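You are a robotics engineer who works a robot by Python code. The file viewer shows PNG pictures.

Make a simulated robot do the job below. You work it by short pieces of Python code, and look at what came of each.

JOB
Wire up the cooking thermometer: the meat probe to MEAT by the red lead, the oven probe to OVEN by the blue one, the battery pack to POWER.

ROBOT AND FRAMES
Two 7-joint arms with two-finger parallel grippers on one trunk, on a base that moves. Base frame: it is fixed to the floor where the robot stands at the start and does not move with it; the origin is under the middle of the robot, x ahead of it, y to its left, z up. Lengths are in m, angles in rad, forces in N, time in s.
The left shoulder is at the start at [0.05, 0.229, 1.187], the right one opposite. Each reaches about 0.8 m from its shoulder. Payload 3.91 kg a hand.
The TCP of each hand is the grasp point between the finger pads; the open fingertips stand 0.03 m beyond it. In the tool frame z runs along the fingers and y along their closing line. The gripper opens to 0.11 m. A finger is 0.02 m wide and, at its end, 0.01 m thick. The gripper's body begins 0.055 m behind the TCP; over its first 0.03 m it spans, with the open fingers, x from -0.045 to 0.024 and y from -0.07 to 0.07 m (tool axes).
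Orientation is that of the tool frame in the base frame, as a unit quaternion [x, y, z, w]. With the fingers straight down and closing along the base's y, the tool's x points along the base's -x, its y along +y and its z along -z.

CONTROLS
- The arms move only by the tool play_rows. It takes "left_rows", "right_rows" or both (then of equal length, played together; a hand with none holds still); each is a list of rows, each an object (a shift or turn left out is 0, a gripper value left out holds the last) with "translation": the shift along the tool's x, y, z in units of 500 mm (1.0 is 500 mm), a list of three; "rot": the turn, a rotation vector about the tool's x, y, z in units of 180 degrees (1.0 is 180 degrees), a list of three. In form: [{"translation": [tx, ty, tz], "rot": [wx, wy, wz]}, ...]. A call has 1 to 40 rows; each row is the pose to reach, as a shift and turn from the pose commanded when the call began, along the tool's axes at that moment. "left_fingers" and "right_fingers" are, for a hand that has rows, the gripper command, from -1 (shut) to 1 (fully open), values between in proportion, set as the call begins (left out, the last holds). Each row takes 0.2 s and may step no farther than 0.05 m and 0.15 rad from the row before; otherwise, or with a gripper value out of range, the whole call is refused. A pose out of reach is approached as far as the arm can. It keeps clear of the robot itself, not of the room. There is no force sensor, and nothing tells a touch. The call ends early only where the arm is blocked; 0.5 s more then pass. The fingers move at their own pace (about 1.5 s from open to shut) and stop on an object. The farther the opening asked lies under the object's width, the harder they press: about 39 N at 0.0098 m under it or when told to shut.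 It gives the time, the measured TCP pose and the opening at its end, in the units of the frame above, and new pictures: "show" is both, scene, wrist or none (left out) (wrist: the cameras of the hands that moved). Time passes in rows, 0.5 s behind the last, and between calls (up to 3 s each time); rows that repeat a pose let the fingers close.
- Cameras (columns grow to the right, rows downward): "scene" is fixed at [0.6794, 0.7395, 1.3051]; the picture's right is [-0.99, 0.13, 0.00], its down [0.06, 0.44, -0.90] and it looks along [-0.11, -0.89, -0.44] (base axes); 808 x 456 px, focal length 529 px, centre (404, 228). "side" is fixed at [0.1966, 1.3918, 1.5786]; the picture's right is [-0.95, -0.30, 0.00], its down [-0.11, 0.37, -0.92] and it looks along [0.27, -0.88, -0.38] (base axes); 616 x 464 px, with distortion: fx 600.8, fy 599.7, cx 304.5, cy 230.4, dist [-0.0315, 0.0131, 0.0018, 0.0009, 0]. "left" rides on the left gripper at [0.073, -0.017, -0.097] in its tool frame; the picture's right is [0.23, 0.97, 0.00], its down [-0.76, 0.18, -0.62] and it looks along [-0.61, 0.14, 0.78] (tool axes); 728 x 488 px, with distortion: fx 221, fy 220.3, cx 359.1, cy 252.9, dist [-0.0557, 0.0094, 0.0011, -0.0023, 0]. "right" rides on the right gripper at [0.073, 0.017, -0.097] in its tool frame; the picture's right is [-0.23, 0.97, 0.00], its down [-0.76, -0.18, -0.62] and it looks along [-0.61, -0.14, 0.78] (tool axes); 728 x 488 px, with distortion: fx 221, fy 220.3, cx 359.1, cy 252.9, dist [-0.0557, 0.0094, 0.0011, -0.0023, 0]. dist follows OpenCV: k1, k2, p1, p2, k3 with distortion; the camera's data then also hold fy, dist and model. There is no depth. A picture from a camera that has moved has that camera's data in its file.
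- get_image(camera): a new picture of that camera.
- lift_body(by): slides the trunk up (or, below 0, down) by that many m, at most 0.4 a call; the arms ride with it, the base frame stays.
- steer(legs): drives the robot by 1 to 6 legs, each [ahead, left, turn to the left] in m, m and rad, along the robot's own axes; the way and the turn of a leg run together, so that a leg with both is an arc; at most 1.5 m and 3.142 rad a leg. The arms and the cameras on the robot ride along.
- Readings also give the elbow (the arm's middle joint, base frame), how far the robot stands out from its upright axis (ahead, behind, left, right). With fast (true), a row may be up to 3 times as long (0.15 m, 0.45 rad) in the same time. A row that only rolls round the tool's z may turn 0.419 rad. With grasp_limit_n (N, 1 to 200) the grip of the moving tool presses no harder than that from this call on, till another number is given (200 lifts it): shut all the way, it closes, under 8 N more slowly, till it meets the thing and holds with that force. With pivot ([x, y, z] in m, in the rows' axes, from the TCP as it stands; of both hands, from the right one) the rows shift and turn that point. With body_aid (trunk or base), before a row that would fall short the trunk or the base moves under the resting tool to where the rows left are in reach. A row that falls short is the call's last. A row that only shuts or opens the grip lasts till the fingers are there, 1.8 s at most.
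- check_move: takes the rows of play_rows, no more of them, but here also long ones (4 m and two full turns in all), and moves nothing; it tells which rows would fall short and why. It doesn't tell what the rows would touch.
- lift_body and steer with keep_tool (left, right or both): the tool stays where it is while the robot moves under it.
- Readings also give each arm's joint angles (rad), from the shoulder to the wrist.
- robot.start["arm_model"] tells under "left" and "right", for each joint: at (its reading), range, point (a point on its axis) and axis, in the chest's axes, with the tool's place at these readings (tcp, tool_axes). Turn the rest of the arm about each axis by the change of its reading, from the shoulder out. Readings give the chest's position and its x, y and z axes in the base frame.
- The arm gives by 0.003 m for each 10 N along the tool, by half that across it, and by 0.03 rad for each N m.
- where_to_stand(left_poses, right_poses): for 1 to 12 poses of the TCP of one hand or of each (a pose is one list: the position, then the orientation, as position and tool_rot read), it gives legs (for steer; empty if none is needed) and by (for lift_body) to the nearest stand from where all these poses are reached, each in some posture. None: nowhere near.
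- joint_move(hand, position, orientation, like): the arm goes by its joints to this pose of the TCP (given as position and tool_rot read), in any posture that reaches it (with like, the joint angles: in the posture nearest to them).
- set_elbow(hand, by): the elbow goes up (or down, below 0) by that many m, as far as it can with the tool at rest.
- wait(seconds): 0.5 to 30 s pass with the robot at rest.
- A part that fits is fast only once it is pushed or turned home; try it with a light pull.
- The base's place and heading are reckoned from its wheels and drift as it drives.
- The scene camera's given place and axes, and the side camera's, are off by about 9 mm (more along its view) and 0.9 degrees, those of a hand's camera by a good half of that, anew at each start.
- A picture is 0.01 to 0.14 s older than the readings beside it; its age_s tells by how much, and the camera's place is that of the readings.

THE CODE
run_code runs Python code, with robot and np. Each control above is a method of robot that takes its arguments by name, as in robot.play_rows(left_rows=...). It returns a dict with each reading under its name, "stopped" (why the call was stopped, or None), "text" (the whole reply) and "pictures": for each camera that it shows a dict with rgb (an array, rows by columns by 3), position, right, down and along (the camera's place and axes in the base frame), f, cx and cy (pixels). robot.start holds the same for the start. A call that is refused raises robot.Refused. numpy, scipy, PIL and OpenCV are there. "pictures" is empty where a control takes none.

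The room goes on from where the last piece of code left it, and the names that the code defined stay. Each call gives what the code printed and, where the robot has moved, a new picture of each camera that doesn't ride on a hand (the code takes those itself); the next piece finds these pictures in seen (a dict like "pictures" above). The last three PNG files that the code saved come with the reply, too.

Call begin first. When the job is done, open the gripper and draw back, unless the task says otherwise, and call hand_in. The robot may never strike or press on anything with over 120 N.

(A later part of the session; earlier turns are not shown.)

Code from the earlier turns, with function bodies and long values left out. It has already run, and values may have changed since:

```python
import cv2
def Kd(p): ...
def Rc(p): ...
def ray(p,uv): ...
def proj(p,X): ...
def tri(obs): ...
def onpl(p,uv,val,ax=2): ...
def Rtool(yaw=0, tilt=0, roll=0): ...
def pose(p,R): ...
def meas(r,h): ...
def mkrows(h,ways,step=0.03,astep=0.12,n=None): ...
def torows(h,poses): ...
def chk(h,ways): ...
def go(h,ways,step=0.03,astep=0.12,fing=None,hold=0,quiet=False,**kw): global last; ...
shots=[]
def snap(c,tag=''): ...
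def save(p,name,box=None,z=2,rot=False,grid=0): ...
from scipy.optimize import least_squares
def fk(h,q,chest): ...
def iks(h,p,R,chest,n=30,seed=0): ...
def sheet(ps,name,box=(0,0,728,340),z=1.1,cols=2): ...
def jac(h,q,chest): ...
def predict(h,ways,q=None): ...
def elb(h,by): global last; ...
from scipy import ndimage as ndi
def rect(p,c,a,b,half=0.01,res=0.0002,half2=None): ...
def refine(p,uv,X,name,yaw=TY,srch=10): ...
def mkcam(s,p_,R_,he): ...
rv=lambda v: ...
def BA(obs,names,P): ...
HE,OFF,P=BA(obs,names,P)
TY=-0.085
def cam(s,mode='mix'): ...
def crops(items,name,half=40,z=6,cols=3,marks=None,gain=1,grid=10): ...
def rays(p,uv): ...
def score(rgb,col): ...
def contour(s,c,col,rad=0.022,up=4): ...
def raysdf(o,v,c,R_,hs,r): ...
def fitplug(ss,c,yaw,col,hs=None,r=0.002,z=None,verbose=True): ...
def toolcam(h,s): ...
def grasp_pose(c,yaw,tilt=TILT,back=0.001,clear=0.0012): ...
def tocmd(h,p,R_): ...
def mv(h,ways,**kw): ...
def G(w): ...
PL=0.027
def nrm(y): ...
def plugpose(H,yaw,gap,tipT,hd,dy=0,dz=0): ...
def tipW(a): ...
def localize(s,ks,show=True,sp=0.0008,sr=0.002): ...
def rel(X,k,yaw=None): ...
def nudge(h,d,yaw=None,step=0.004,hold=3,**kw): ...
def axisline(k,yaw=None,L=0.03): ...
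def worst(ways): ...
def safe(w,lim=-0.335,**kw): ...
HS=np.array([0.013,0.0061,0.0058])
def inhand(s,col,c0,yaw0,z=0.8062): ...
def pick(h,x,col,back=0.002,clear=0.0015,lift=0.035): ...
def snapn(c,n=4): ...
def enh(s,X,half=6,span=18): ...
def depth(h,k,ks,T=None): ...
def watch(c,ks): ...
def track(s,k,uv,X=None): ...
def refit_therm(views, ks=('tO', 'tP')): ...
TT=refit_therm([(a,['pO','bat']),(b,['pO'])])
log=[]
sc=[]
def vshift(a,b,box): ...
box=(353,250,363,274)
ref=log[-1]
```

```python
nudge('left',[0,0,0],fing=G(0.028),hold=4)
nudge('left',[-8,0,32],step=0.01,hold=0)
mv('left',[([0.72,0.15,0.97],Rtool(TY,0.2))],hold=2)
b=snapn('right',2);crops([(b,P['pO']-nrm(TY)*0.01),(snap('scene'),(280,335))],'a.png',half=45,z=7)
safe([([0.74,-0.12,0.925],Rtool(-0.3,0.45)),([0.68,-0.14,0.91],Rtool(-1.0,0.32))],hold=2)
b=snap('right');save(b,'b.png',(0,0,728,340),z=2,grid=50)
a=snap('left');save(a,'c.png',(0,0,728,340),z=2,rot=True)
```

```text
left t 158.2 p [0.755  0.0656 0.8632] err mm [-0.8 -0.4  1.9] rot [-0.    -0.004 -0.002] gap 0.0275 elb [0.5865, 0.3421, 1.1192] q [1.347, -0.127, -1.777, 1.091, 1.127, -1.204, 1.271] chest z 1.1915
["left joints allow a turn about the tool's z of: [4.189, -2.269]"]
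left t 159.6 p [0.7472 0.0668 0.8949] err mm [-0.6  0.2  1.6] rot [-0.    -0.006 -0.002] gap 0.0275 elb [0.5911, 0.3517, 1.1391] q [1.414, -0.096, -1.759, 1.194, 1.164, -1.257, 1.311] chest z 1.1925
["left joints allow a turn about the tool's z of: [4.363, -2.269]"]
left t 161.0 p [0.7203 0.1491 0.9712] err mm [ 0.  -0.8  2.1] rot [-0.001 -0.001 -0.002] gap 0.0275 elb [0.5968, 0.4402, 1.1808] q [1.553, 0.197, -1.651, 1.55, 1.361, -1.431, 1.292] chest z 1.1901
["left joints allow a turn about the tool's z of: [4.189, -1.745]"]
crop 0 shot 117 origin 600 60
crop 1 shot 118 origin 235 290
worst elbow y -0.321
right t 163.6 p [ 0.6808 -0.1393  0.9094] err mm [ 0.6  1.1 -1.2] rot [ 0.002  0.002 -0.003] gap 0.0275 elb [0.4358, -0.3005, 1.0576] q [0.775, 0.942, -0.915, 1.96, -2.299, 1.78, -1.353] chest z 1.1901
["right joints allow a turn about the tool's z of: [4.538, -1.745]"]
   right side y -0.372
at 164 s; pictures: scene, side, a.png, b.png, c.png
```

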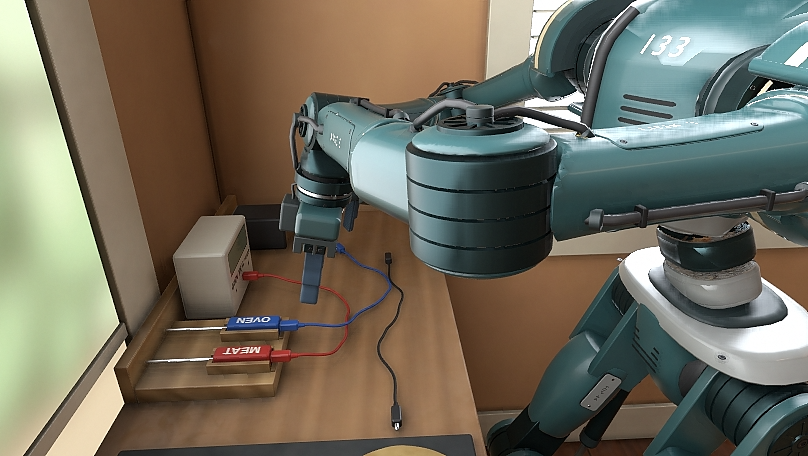

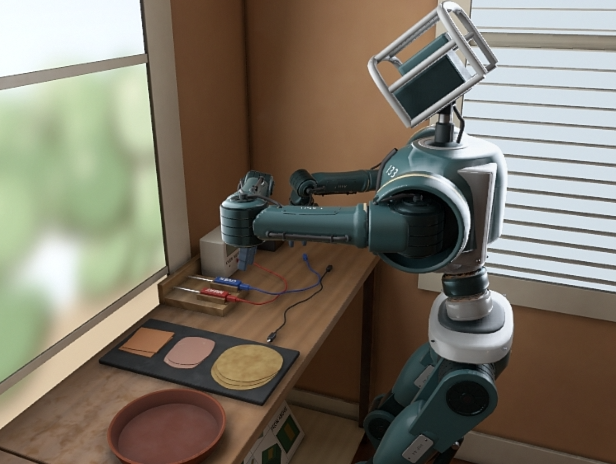

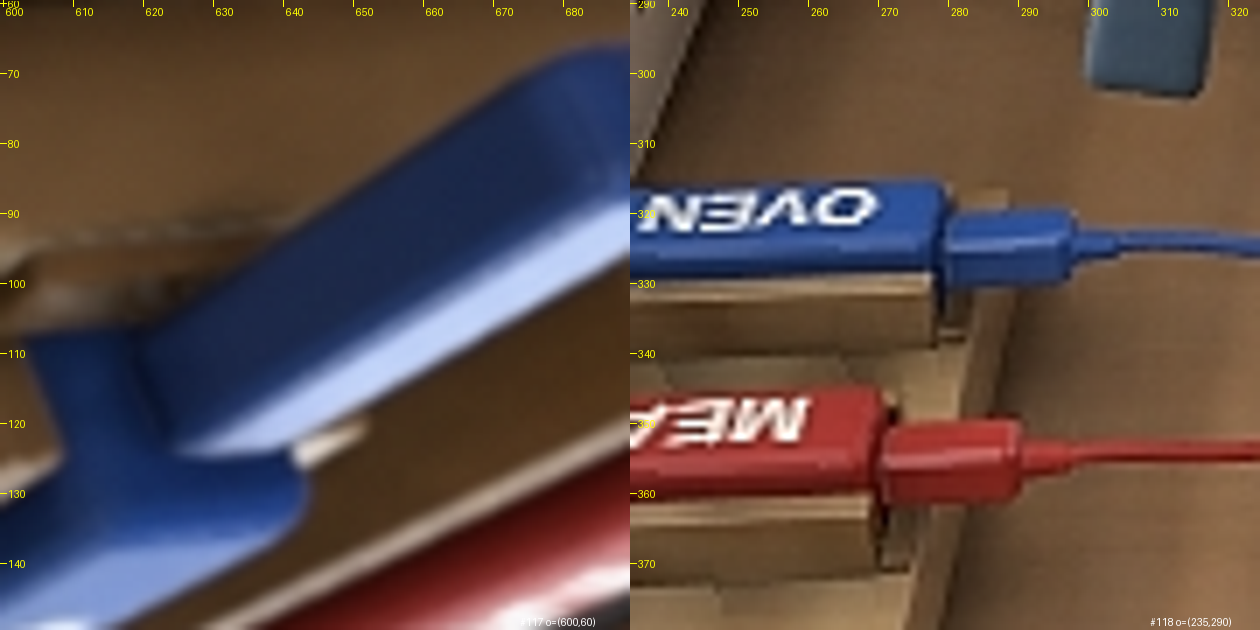

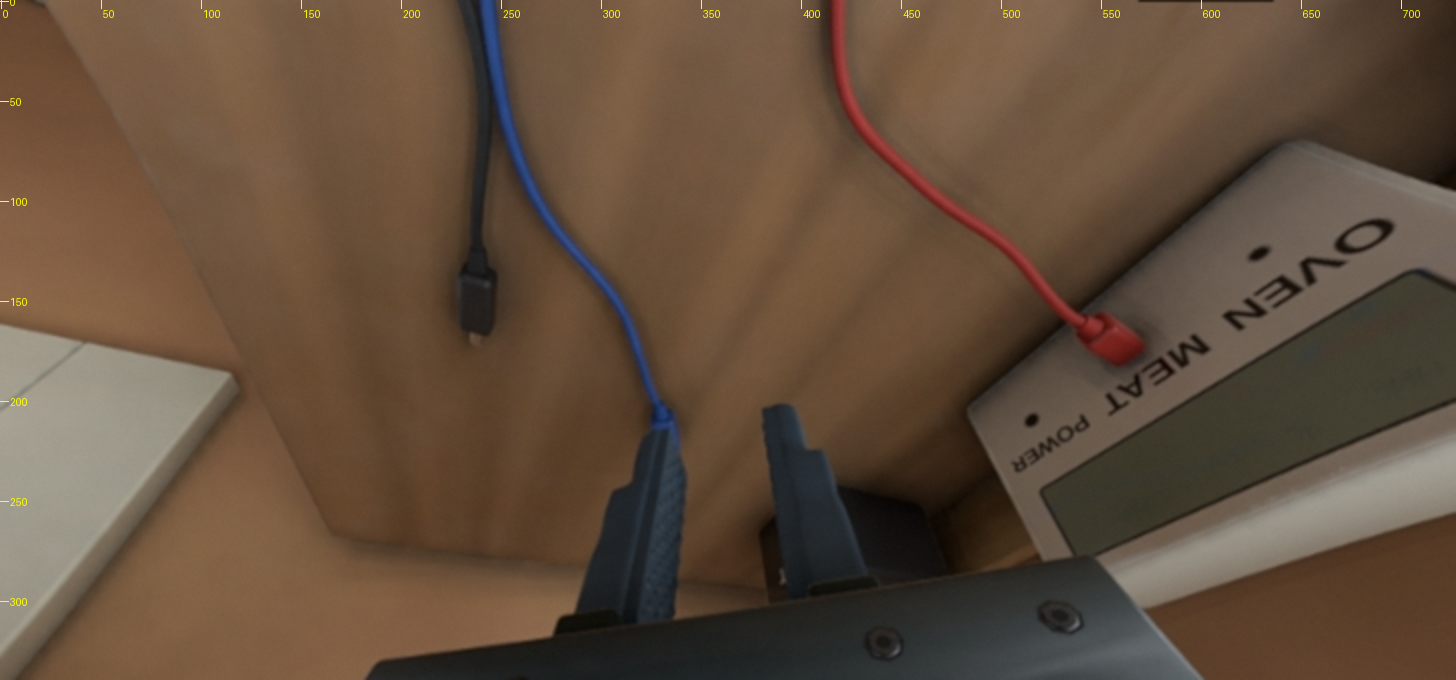

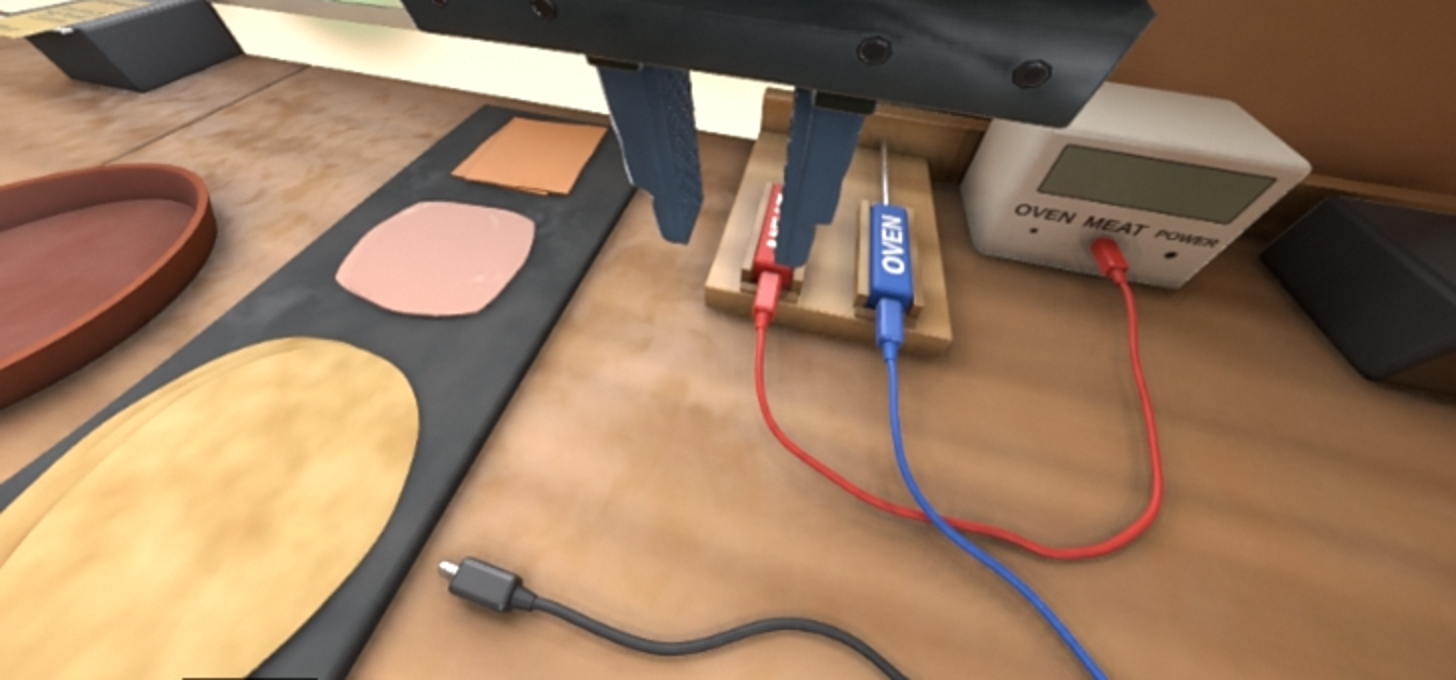

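```python
c0=onpl(cam(b),(332,216),0.8062);c1=onpl(cam(b),(328,200),0.806);c2=onpl(cam(b),(320,180),0.803);print(c0,c1,c2)
yw=np.arctan2(*(c1-c2)[[1,0]]);print(yw)
gp,gR=grasp_pose(c0,yw,back=0.002)
safe([(gp+[0,0,0.035],gR)],fing=G(0.032),hold=3)
s=snapn('right',2);x,mk=fitplug([s],c0,yw,'blue',HS,z=0.8062)
crops([(s,x[:3])],'a.png',half=70,z=6,marks=mk)
```

```text
[ 0.6868 -0.2252  0.8062] [ 0.6771 -0.2033  0.806 ] [ 0.6646 -0.1833  0.803 ]
-1.0111703855784422
worst elbow y -0.337
NOT MOVED
blue c [ 0.687  -0.2242  0.8062] yaw -1.14 size mm [26.  12.3 11.6] rms mm 0.34 [np.int64(16)]
crop 0 shot 121 origin 262 145
at 164 s; pictures: a.png
```

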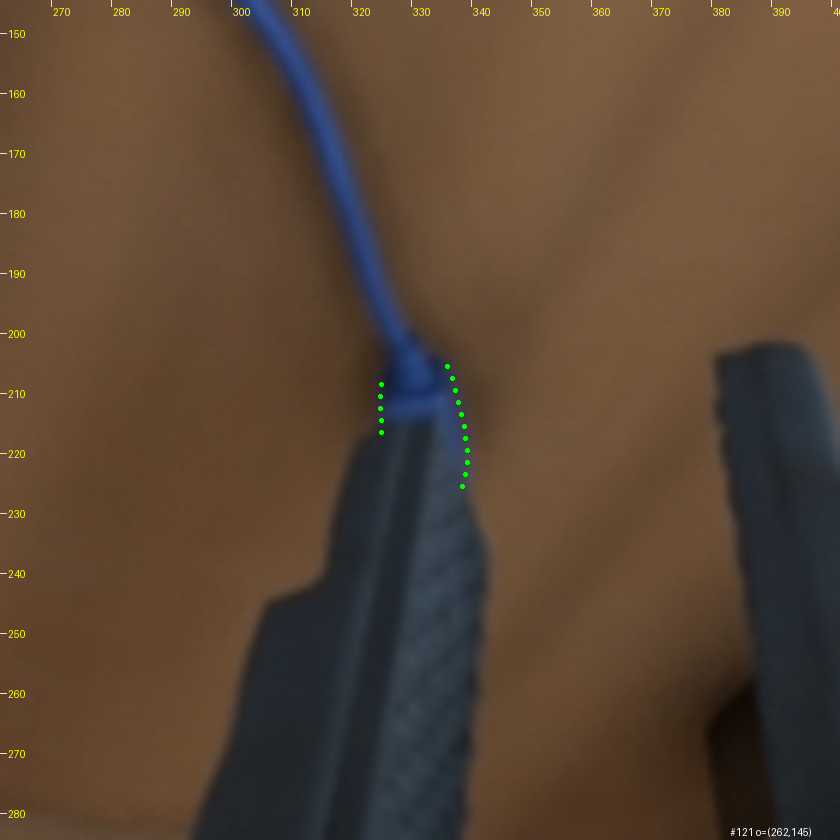

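```python
gp,gR=grasp_pose(x[:3],x[3],back=0.002)
safe([(gp+[-0.005,0.04,0.03],gR)],fing=G(0.032))
elb('right',-0.03)
safe([(gp+[0,0,0.022],gR)],hold=3,lim=-0.337)
s=snapn('right',2);x,mk=fitplug([s],x[:3],x[3],'blue',HS,z=0.8062)
crops([(s,x[:3])],'a.png',half=70,z=6,marks=mk)
```

```text
worst elbow y -0.321
right t 164.4 p [ 0.6765 -0.1763  0.8641] err mm [-1.4 -1.   0.6] rot [ 0.006  0.005 -0.004] gap 0.0319 elb [0.4166, -0.3045, 1.053] q [0.684, 0.983, -0.925, 1.862, -2.34, 1.66, -1.286] chest z 1.1901
["right joints allow a turn about the tool's z of: [4.712, -1.745]"]
   right side y -0.38
elbow [0.4055, -0.2937, 1.0284] [0.553, 0.913, -0.74, 1.861, -2.428, 1.731, -1.365] None [-1.4 -0.9  0.8]
worst elbow y -0.33
right t 166.3 p [ 0.6824 -0.2151  0.8557] err mm [-0.5  0.2  0.1] rot [ 0.006  0.005 -0.002] gap 0.0319 elb [0.3972, -0.3059, 1.0413] q [0.52, 0.974, -0.702, 1.794, -2.402, 1.641, -1.449] chest z 1.1914
["right joints allow a turn about the tool's z of: [4.887, -1.745]"]
   right side y -0.381
blue c [ 0.6874 -0.2257  0.8062] yaw -1.147 size mm [26.  12.6 11.6] rms mm 0.28 [np.int64(37)]
crop 0 shot 122 origin 288 132
at 166 s; pictures: scene, side, a.png
```

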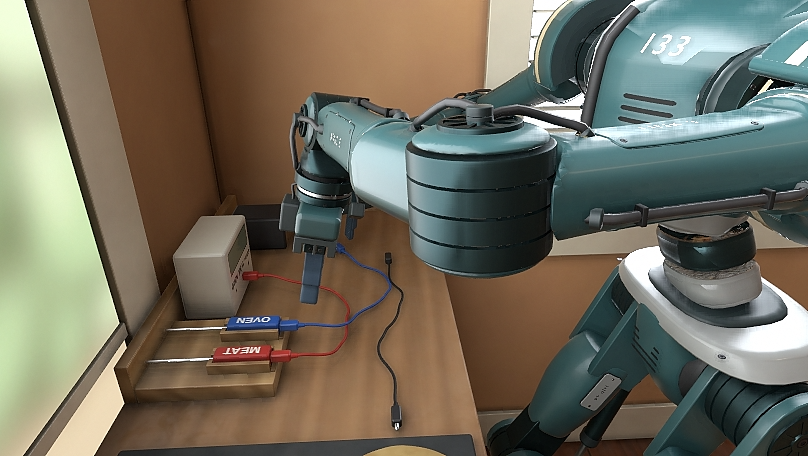

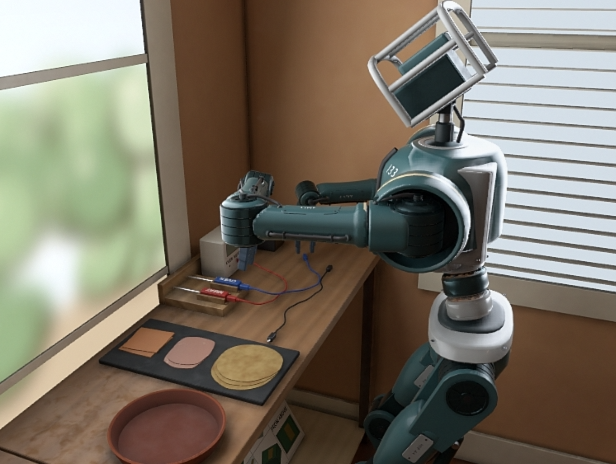

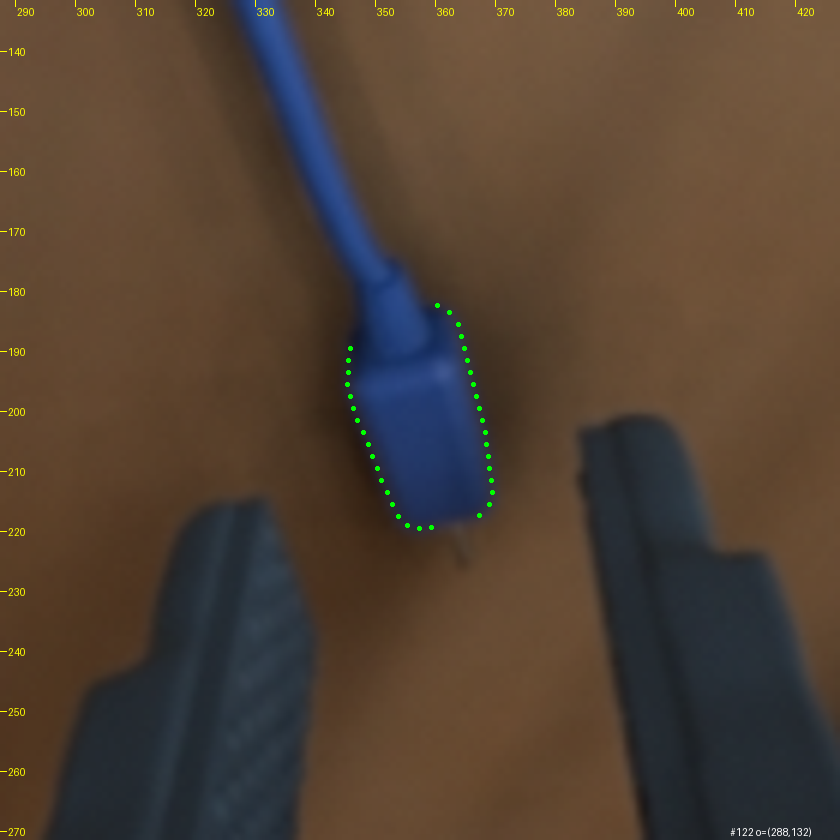

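```python
hc,hd,gp,gR=pick('right',x,'blue',lift=0.025);tipT=hc+hd*PL;print(tipT,proj(toolcam('right',s),tipT))
pp,pR=plugpose(P['tO'],TT,0.015,tipT,hd,dz=0.0003);print(pp)
w=[(np.array([0.70,-0.16,0.89]),Rtool(-0.8,0.32)),(np.array([0.735,-0.07,0.897]),Rtool(-0.3,0.32)),(pp+[-0.025,0.002,0.02],pR),(pp,pR)]
r=safe(w,step=0.015,astep=0.1,hold=2)
if r:
    wl=[([0.78,0.15,0.94],Rtool(-0.1,0.55)),([0.839,0.131,0.895],Rtool(-0.1,0.75))]
    print(chk('left',wl));mv('left',wl,hold=2)
    a=snapn('right',5);b=snapn('left',5)
    save(b,'b.png',(0,0,728,340),z=2,rot=True);save(a,'c.png',(0,0,728,340),z=2,rot=True)
```

```text
right t 167.9 p [ 0.6831 -0.2178  0.8335] err mm [-0.1 -1.1 -0.4] rot [0.005 0.003 0.005] gap 0.0319 elb [0.3955, -0.3059, 1.0307] q [0.499, 0.956, -0.724, 1.749, -2.429, 1.587, -1.45] chest z 1.1914
["right joints allow a turn about the tool's z of: [4.712, -1.745]"]
blue c [ 0.6866 -0.2263  0.8062] yaw -1.145 size mm [26.  12.3 11.6] rms mm 0.4 [np.int64(40)]
in tool [-0.001  -0.0006  0.0289] [-0.9498 -0.0007  0.3128]
right t 169.5 p [ 0.683  -0.2178  0.8335] err mm [-0.2 -1.1 -0.4] rot [0.005 0.003 0.005] gap 0.0116 elb [0.3955, -0.3059, 1.0307] q [0.499, 0.956, -0.724, 1.749, -2.431, 1.587, -1.45] chest z 1.1914
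["right joints allow a turn about the tool's z of: [4.712, -1.745]"]
right t 170.6 p [ 0.6823 -0.217   0.8586] err mm [-0.9 -0.4 -0.3] rot [0.005 0.003 0.005] gap 0.0116 elb [0.3966, -0.3064, 1.0397] q [0.531, 0.981, -0.707, 1.794, -2.393, 1.642, -1.45] chest z 1.1914
["right joints allow a turn about the tool's z of: [4.887, -1.745]"]
crop 0 shot 123 origin 315 180
crop 1 shot 124 origin 315 180
crop 2 shot 125 origin 315 180
[-0.0267  0.0005  0.0373] [[368.2961 245.946 ]]
[ 0.8062 -0.0418  0.8625]
worst elbow y -0.328
right t 174.9 p [ 0.8055 -0.0421  0.8617] err mm [-0.9  0.3 -1.2] rot [-0.003 -0.003 -0.003] gap 0.0118 elb [0.5025, -0.2158, 1.0235] q [0.871, 0.576, -0.967, 1.468, -2.384, 1.429, -2.368] chest z 1.1917
["right joints allow a turn about the tool's z of: [5.76, -0.698]"]
   right side y -0.288
every row is in reach
left t 176.7 p [0.8386 0.1317 0.8954] err mm [-0.6  0.7  1.3] rot [-0.004 -0.001  0.002] gap 0.0275 elb [0.5956, 0.4047, 1.1363] q [1.4, 0.073, -1.862, 1.264, 0.688, -1.026, 1.494] chest z 1.1932
["left joints allow a turn about the tool's z of: [4.887, -2.443]"]
at 177 s; pictures: scene, side, a.png, b.png, c.png
```

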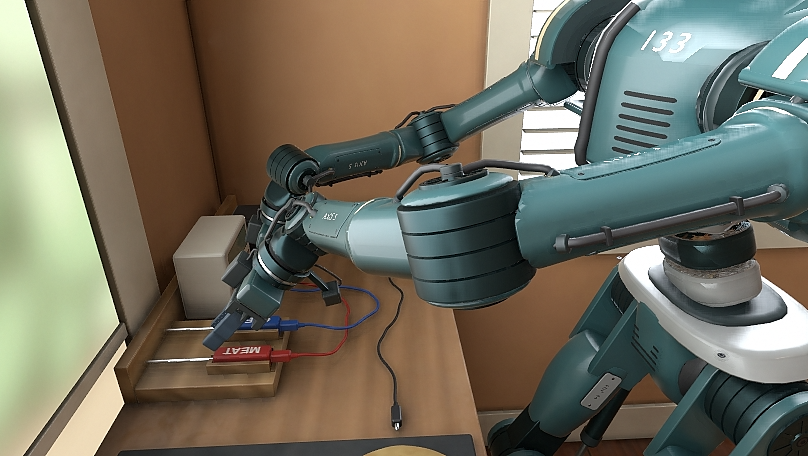

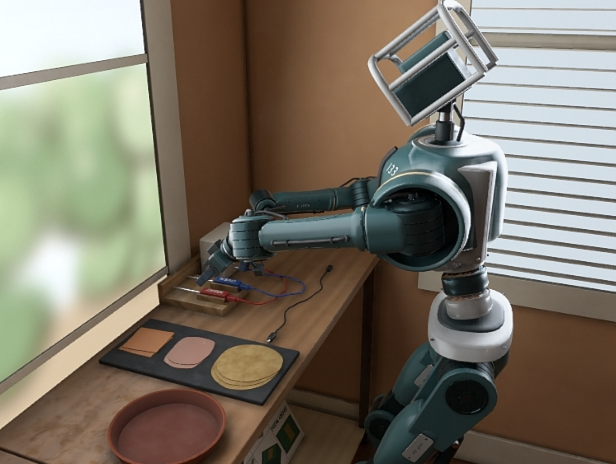

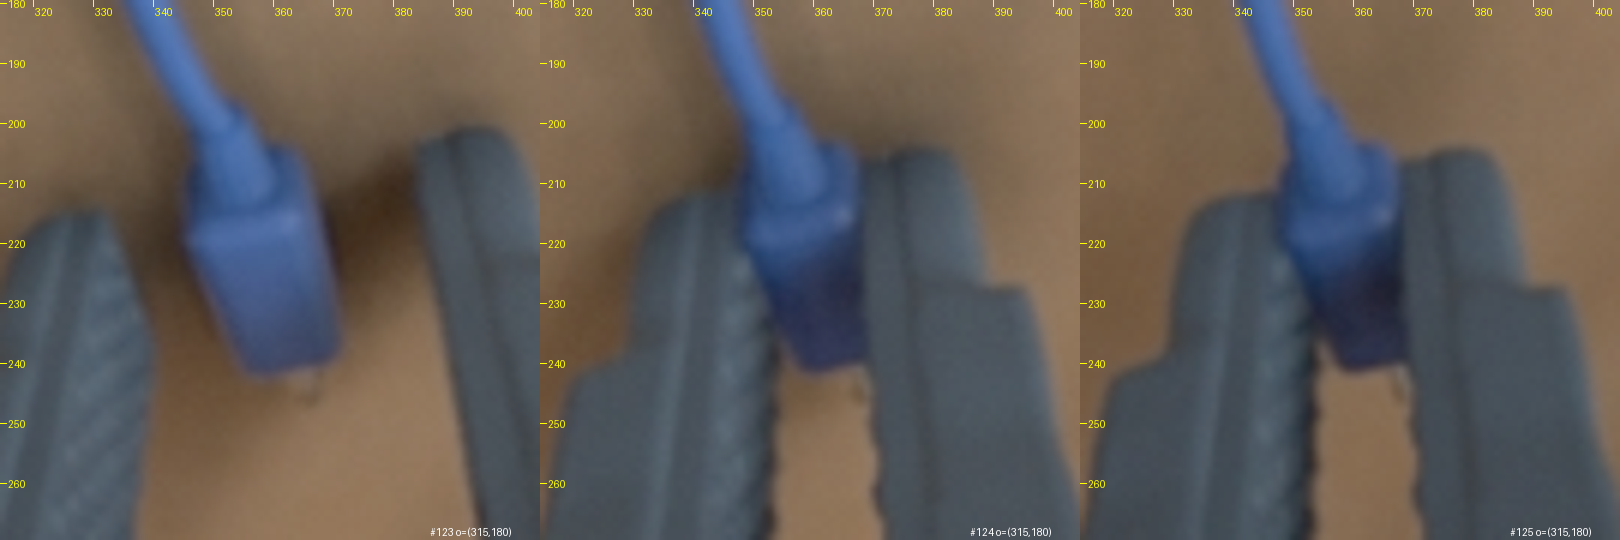

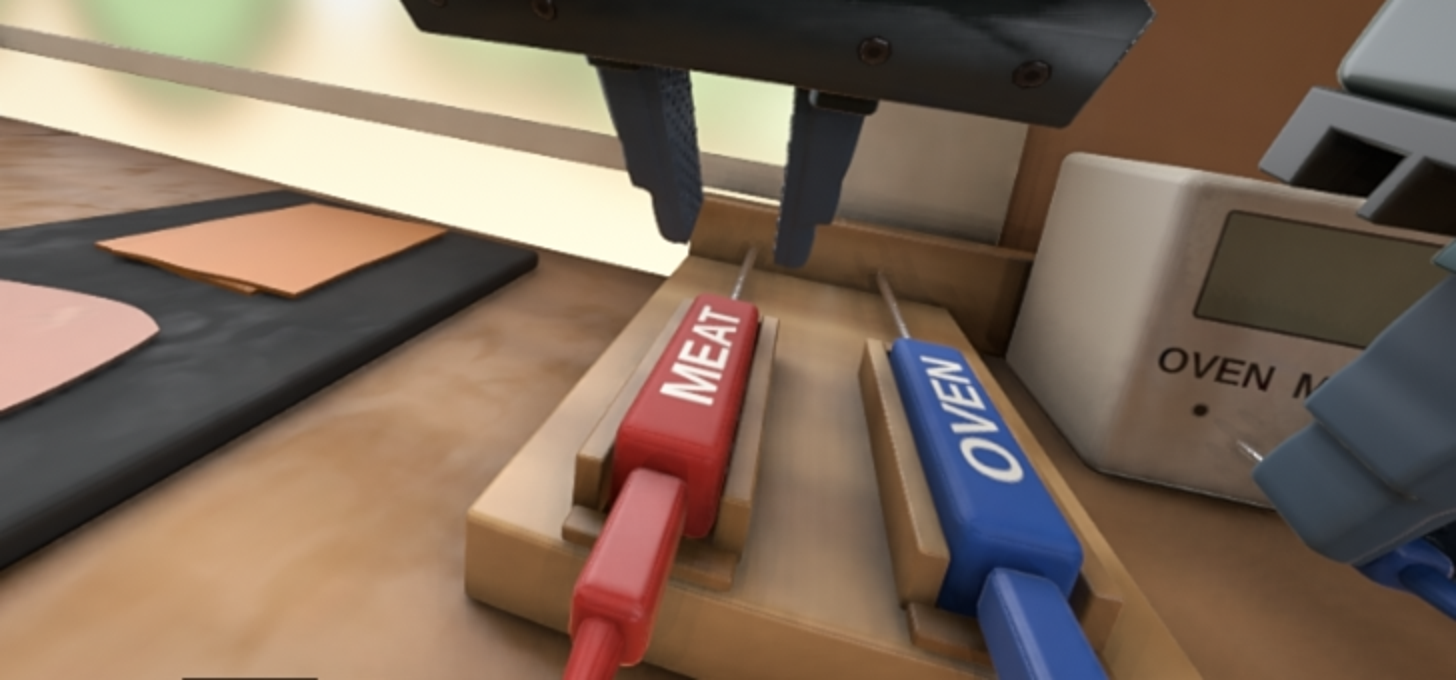

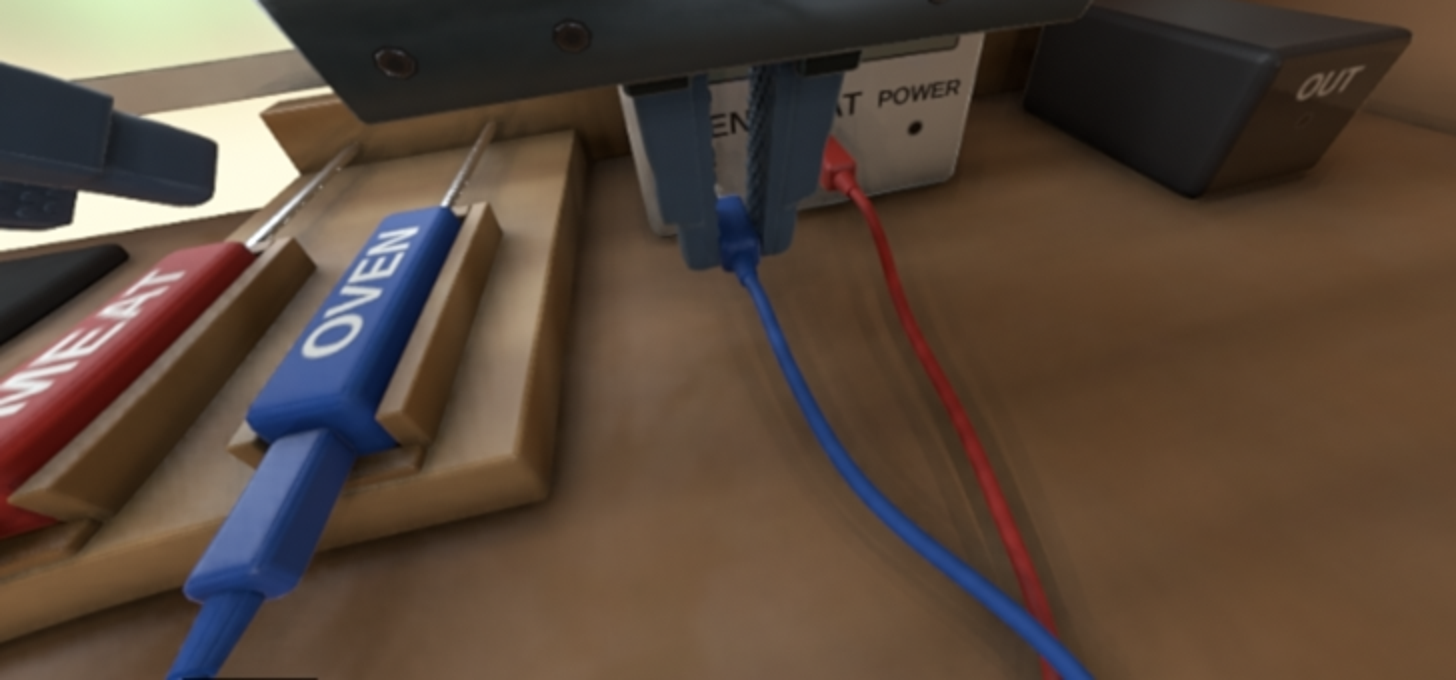

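```python
localize(a,['tP']);localize(b,['tO'])
d=rel(tipW(a),'tO',TT);print(d)
nudge('right',[-d[0]-3.2,-d[1],-d[2]-0.2],yaw=TT,step=0.003)
a=snapn('right',5);b=snapn('left',5)
localize(a,['tP']);localize(b,['tO'])
T0=tipW(a);print(rel(T0,'tO',TT))
crops([(enh(a,(363,248),4,30),T0),(enh(b,T0-nrm(TY)*0.005,span=45),T0)],'a.png',half=25,z=14,marks={0:[P['tO'],T0],1:[P['tO'],T0,axisline('tO',TT)+[0,0,0.004],axisline('tO',TT)-[0,0,0.004]]},grid=5)
```

```text
loc 126 right [-0.54 -0.42 -0.28  0.1   0.17 -0.44] res px [-0.03 -0.02]
loc 127 left [-1.16 -0.92 -0.15 -0.19  0.45 -1.4 ] res px [-0.04 -0.02]
[-15.88  -0.79  -0.47]
right t 178.3 p [ 0.8183 -0.0421  0.8634] err mm [-0.9  0.5  0.2] rot [ 0.001 -0.004 -0.   ] gap 0.0122 elb [0.5126, -0.2038, 1.0287] q [0.895, 0.546, -0.974, 1.398, -2.381, 1.41, -2.396] chest z 1.1931
["right joints allow a turn about the tool's z of: [5.76, -0.698]"]
loc 128 right [-0.36  0.27 -0.82  0.53  0.23 -0.16] res px [ 0.   -0.05]
loc 129 left [-1.27 -0.88 -0.42  0.13  0.53 -1.51] res px [-0.04 -0.04]
[-2.94  0.95  0.13]
crop 0 shot 128 origin 343 221
crop 1 shot 129 origin 100 108
at 178 s; pictures: scene, side, a.png
```

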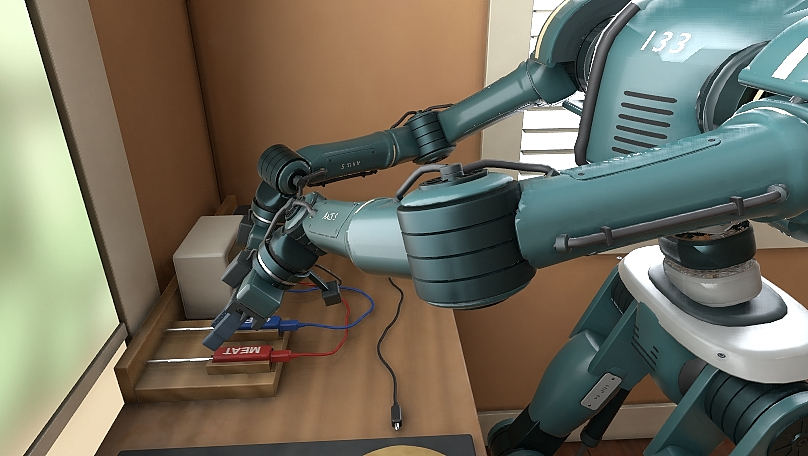

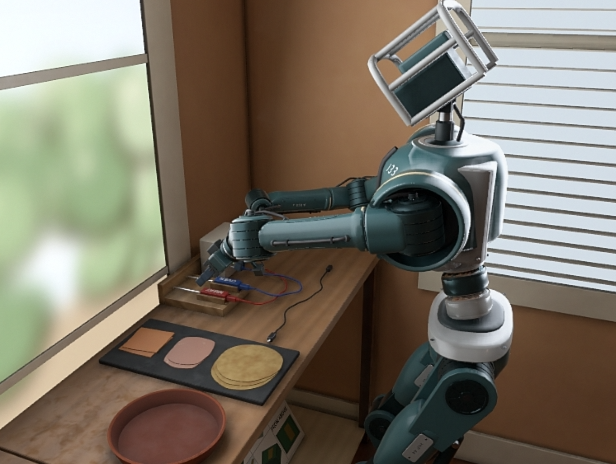

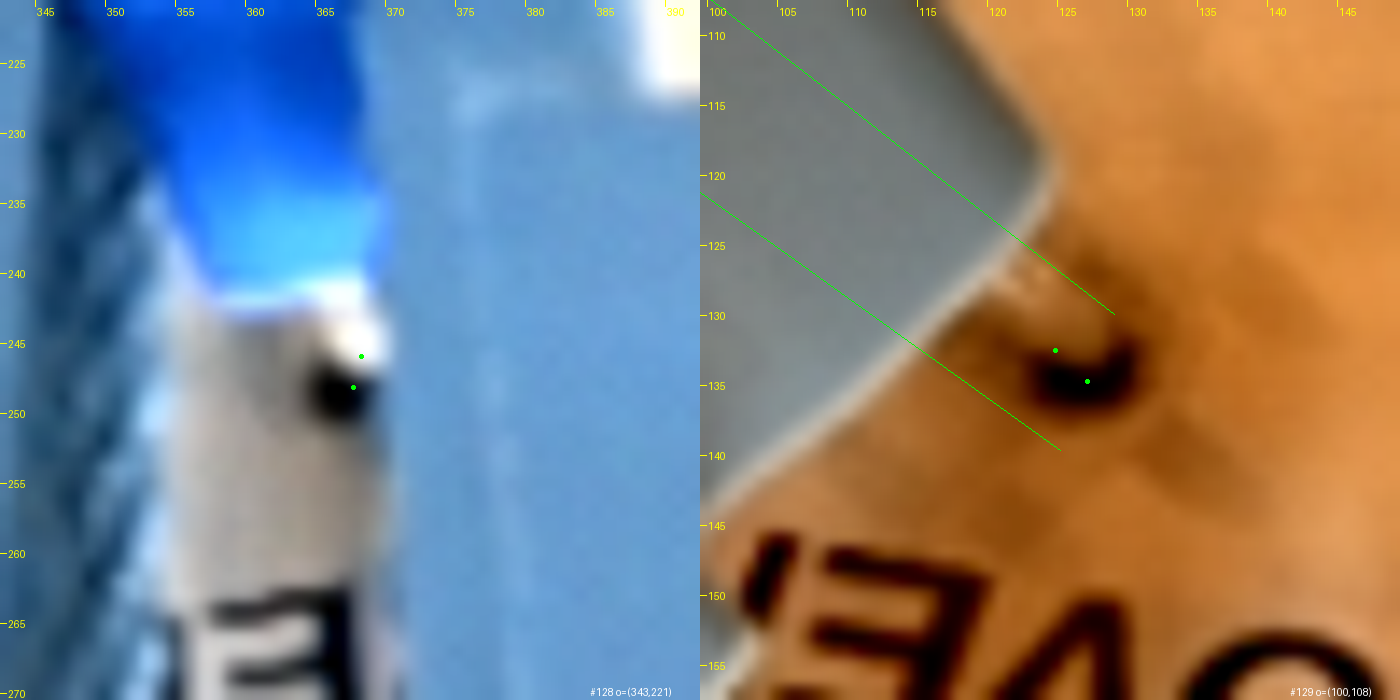

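```python
T_,e=tri([(cam(a),(368.5,246.8)),(cam(b),(127.2,132.6))]);d=rel(T_,'tO',TT);print(d,e)
nudge('right',[0,-0.9,0.8],yaw=TT)
a=snapn('right',5);b=snapn('left',5)
localize(a,['tP']);b['ba']=dict(shots[129]['ba'])
T0=tipW(a);print(rel(T0,'tO',TT))
crops([(enh(a,(363,248),4,30),T0),(enh(b,T0-nrm(TY)*0.005,span=45),T0)],'a.png',half=25,z=14,marks={0:[P['tO'],T0],1:[P['tO'],T0,axisline('tO',TT)+[0,0,0.004],axisline('tO',TT)-[0,0,0.004]]},grid=5)
```

```text
[-1.02  0.72 -0.79] [array([-0.1, -0.4]), array([0.2, 0.5])]
right t 179.2 p [ 0.8184 -0.0428  0.8637] err mm [-0.7  0.7 -0.3] rot [ 0.001 -0.004 -0.002] gap 0.0122 elb [0.5095, -0.2054, 1.0317] q [0.895, 0.548, -0.972, 1.401, -2.379, 1.412, -2.396] chest z 1.1931
["right joints allow a turn about the tool's z of: [5.76, -0.698]"]
loc 130 right [-0.38 -0.08 -0.42  0.23  0.15 -0.24] res px [-0.01 -0.03]
[-2.86 -0.23  1.08]
crop 0 shot 130 origin 343 221
crop 1 shot 131 origin 98 108
at 179 s; pictures: scene, side, a.png
```

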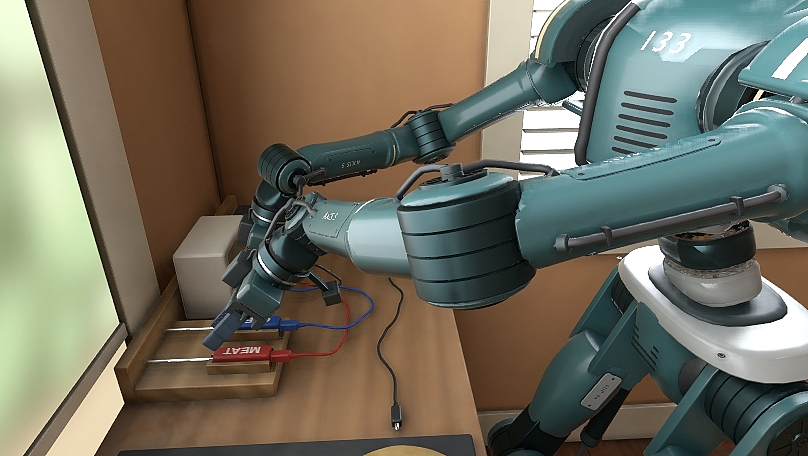

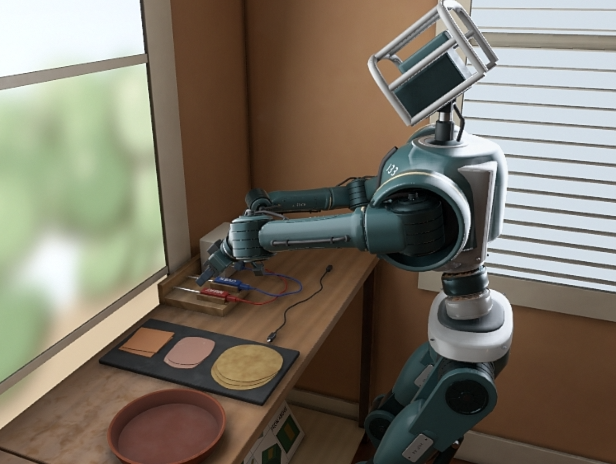

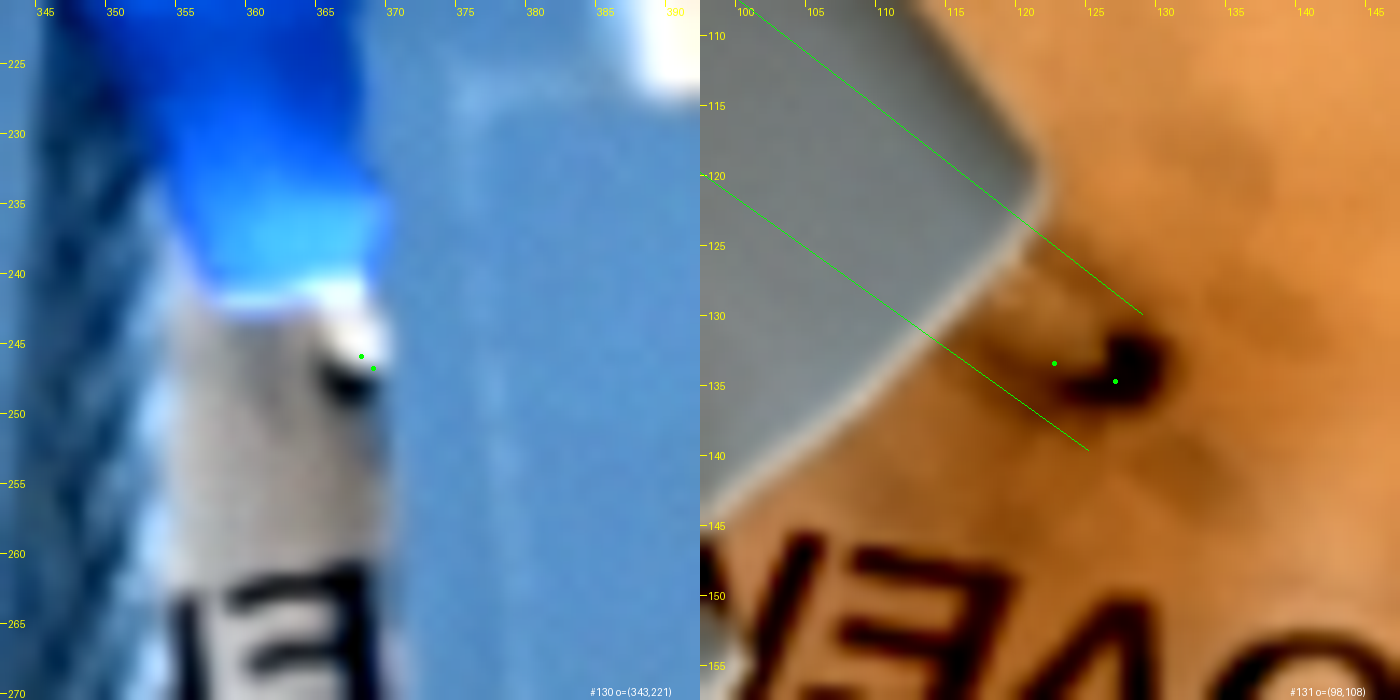

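```python
uP=a['obs']['tP'];aref=a;bref=b;log=[]
def boxtrack(ref,cur,box,x0):
    A=ref['rgb'].mean(2);B=cur['rgb'].mean(2);u0,v0,u1,v1=box;vv,uu=np.mgrid[v0:v1,u0:u1];t=A[v0:v1,u0:u1].ravel();t=(t-t.mean())/t.std()
    def f(x):
        w=ndi.map_coordinates(B,[vv+x[1],uu+x[0]],order=3).ravel();return (w-w.mean())/w.std()-t
    c=[np.array(x0)+[i,j] for i in range(-3,4) for j in range(-3,4)];x=min(c,key=lambda x:(f(x)**2).sum())
    return least_squares(f,x+0.01).x
sh=np.zeros(2);print('start',uP)
for d in [4,4,4,3]:
    nudge('right',[d,0,0],yaw=TT,step=0.0015)
    a=snapn('right',2);b=snap('left');uP=track(a,'tP',uP+[-1,-d*0.5]);sh=boxtrack(bref,b,(128,148,152,170),sh);print('    tP',np.round(uP,2),'therm shift px',np.round(sh,2));log.append((a,b))
crops([(a,(365,245)) for a,b in log]+[(b,(130,135)) for a,b in log],'a.png',half=35,z=6,cols=4,gain=1.6)
```

```text
start [260.9185 267.1357]
right t 180.5 p [ 0.8226 -0.0433  0.863 ] err mm [-0.5  0.5 -1. ] rot [ 0.001 -0.004 -0.002] gap 0.0122 elb [0.5147, -0.2031, 1.0289] q [0.899, 0.539, -0.958, 1.384, -2.382, 1.417, -2.41] chest z 1.1903
["right joints allow a turn about the tool's z of: [5.76, -0.698]"]
    tP [258.65 265.13] therm shift px [-0.17 -0.21]
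right t 181.8 p [ 0.8267 -0.0436  0.8641] err mm [-0.4  0.6  0.1] rot [0.001 0.003 0.002] gap 0.0122 elb [0.5162, -0.1993, 1.0339] q [0.909, 0.527, -0.96, 1.356, -2.374, 1.414, -2.428] chest z 1.1903
["right joints allow a turn about the tool's z of: [5.76, -0.698]"]
    tP [256.01 263.28] therm shift px [3.03 1.27]
right t 183.1 p [ 0.8293 -0.0437  0.863 ] err mm [-1.7  0.8 -1. ] rot [0.001 0.005 0.   ] gap 0.0122 elb [0.5169, -0.198, 1.033] q [0.918, 0.52, -0.962, 1.337, -2.372, 1.41, -2.435] chest z 1.1903
["right joints allow a turn about the tool's z of: [5.76, -0.698]"]
    tP [253.99 261.57] therm shift px [4.67 2.45]
right t 184.2 p [ 0.8319 -0.044   0.8633] err mm [-2.1  0.7 -0.7] rot [ 0.002  0.007 -0.002] gap 0.0122 elb [0.5199, -0.1957, 1.0339] q [0.923, 0.513, -0.962, 1.319, -2.37, 1.408, -2.442] chest z 1.1903
["right joints allow a turn about the tool's z of: [5.76, -0.698]"]
    tP [252.36 260.22] therm shift px [5.08 2.37]
crop 0 shot 132 origin 330 210
crop 1 shot 134 origin 330 210
crop 2 shot 136 origin 330 210
crop 3 shot 138 origin 330 210
crop 4 shot 133 origin 95 100
crop 5 shot 135 origin 95 100
crop 6 shot 137 origin 95 100
crop 7 shot 139 origin 95 100
at 184 s; pictures: scene, side, a.png
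```

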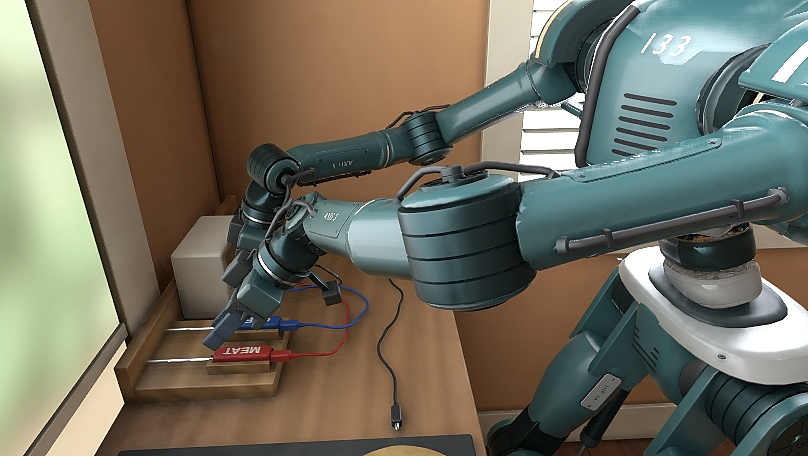

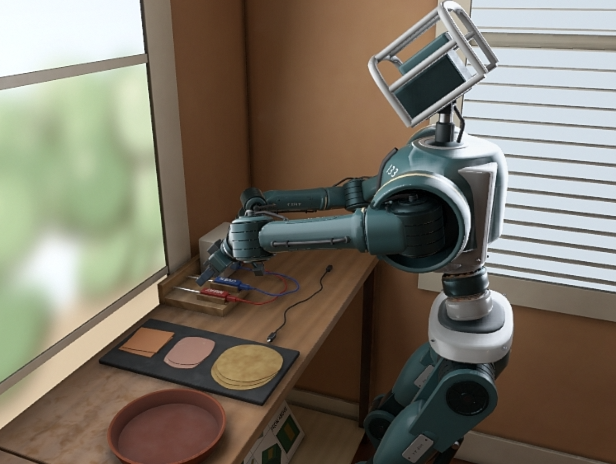

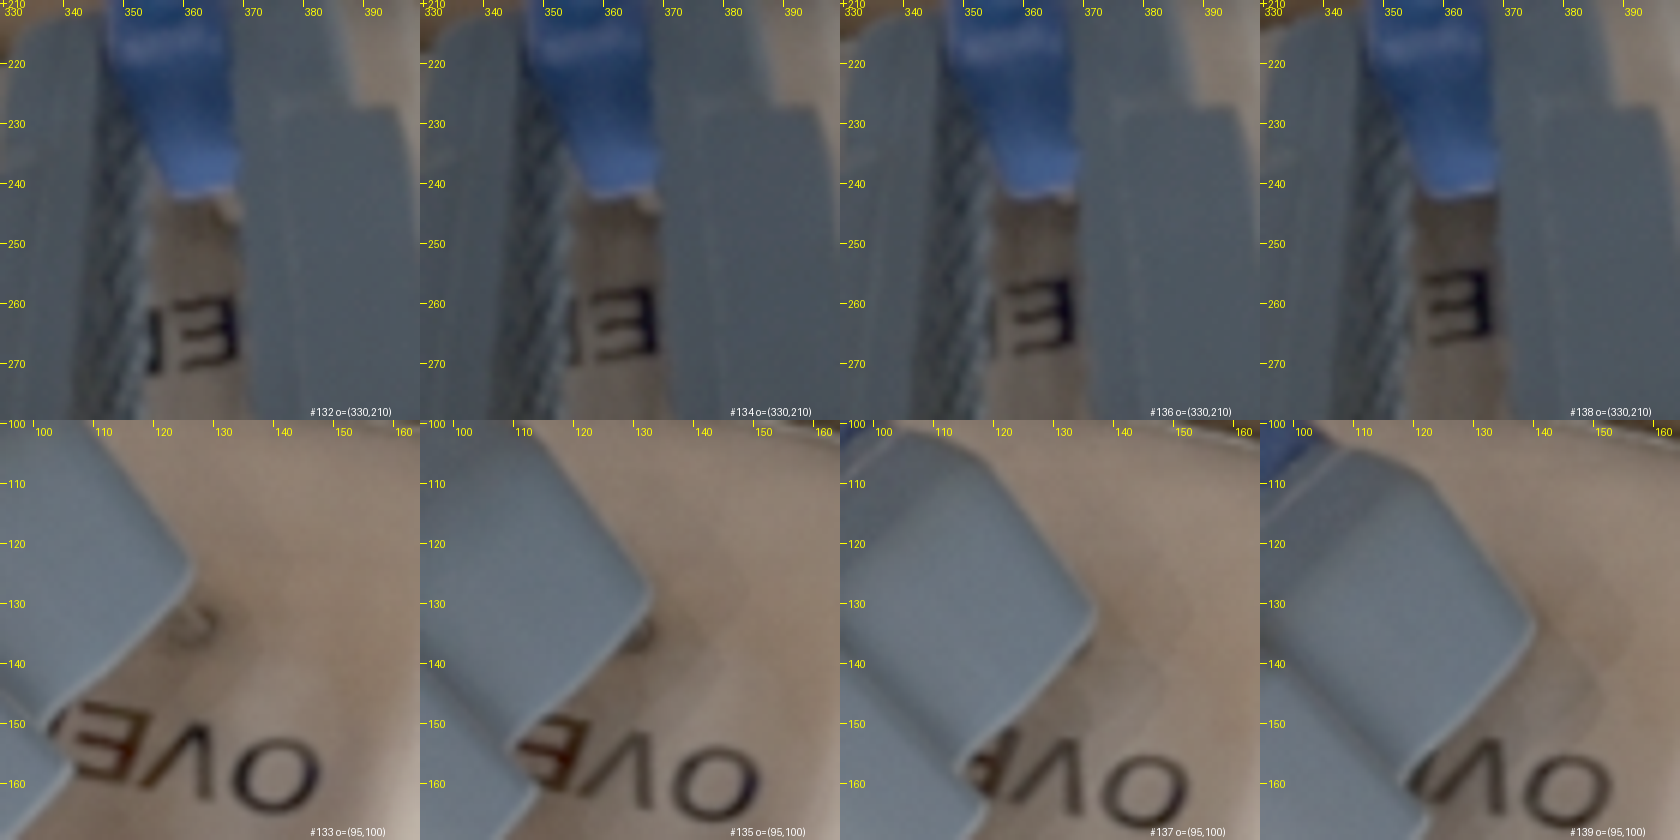

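```python
eref=log[-1][0];es=np.zeros(2);log=[]
for d in [3,3,2,1.5]:
    nudge('right',[d,0,0],yaw=TT,step=0.0012)
    a=snapn('right',3);b=snap('left');uP=track(a,'tP',uP+[-1,-d*0.4]);sh=boxtrack(bref,b,(133,150,152,170),sh);es0=es;es=boxtrack(eref,a,(358,252,368,269),es);print('    tP',np.round(uP,2),'E',np.round(es,2),'therm shift px',np.round(sh,2));log.append((a,b))
    if abs(es[1]-es0[1])<0.15: break
crops([(a,(365,245)) for a,b in log]+[(b,(140,140)) for a,b in log],'a.png',half=35,z=6,cols=len(log),gain=1.6)
```

```text
right t 185.5 p [ 0.8338 -0.0447  0.8635] err mm [-3.2  0.3 -0.5] rot [ 0.002  0.011 -0.   ] gap 0.0122 elb [0.5219, -0.1964, 1.0326] q [0.93, 0.508, -0.963, 1.306, -2.365, 1.41, -2.449] chest z 1.1904
["right joints allow a turn about the tool's z of: [5.76, -0.698]"]
    tP [251.33 259.22] E [-0.39 -1.11] therm shift px [5.49 2.21]
right t 186.8 p [ 0.8372 -0.0431  0.8648] err mm [-2.8  2.1  0.8] rot [0.004 0.01  0.   ] gap 0.0122 elb [0.5241, -0.1893, 1.0333] q [0.935, 0.501, -0.963, 1.288, -2.365, 1.403, -2.457] chest z 1.1904
["right joints allow a turn about the tool's z of: [5.76, -0.698]"]
    tP [248.72 257.12] E [-1.33 -3.55] therm shift px [5.15 2.15]
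right t 187.9 p [ 0.8371 -0.0441  0.8631] err mm [-4.9  1.3 -0.9] rot [ 0.002  0.012 -0.   ] gap 0.0122 elb [0.521, -0.1923, 1.0346] q [0.939, 0.497, -0.965, 1.279, -2.363, 1.403, -2.461] chest z 1.1904
["right joints allow a turn about the tool's z of: [5.76, -0.698]"]
    tP [248.01 256.41] E [-1.72 -4.35] therm shift px [5.54 2.11]
right t 189.0 p [ 0.8373 -0.0443  0.8632] err mm [-6.2  1.2 -0.8] rot [ 0.     0.015 -0.002] gap 0.0122 elb [0.5252, -0.19, 1.0336] q [0.941, 0.496, -0.965, 1.274, -2.361, 1.405, -2.463] chest z 1.1904
["right joints allow a turn about the tool's z of: [5.76, -0.698]"]
    tP [248.3  256.52] E [-1.78 -4.41] therm shift px [5.47 1.98]
crop 0 shot 140 origin 330 210
crop 1 shot 142 origin 330 210
crop 2 shot 144 origin 330 210
crop 3 shot 146 origin 330 210
crop 4 shot 141 origin 105 105
crop 5 shot 143 origin 105 105
crop 6 shot 145 origin 105 105
crop 7 shot 147 origin 105 105
at 189 s; pictures: scene, side, a.png
```

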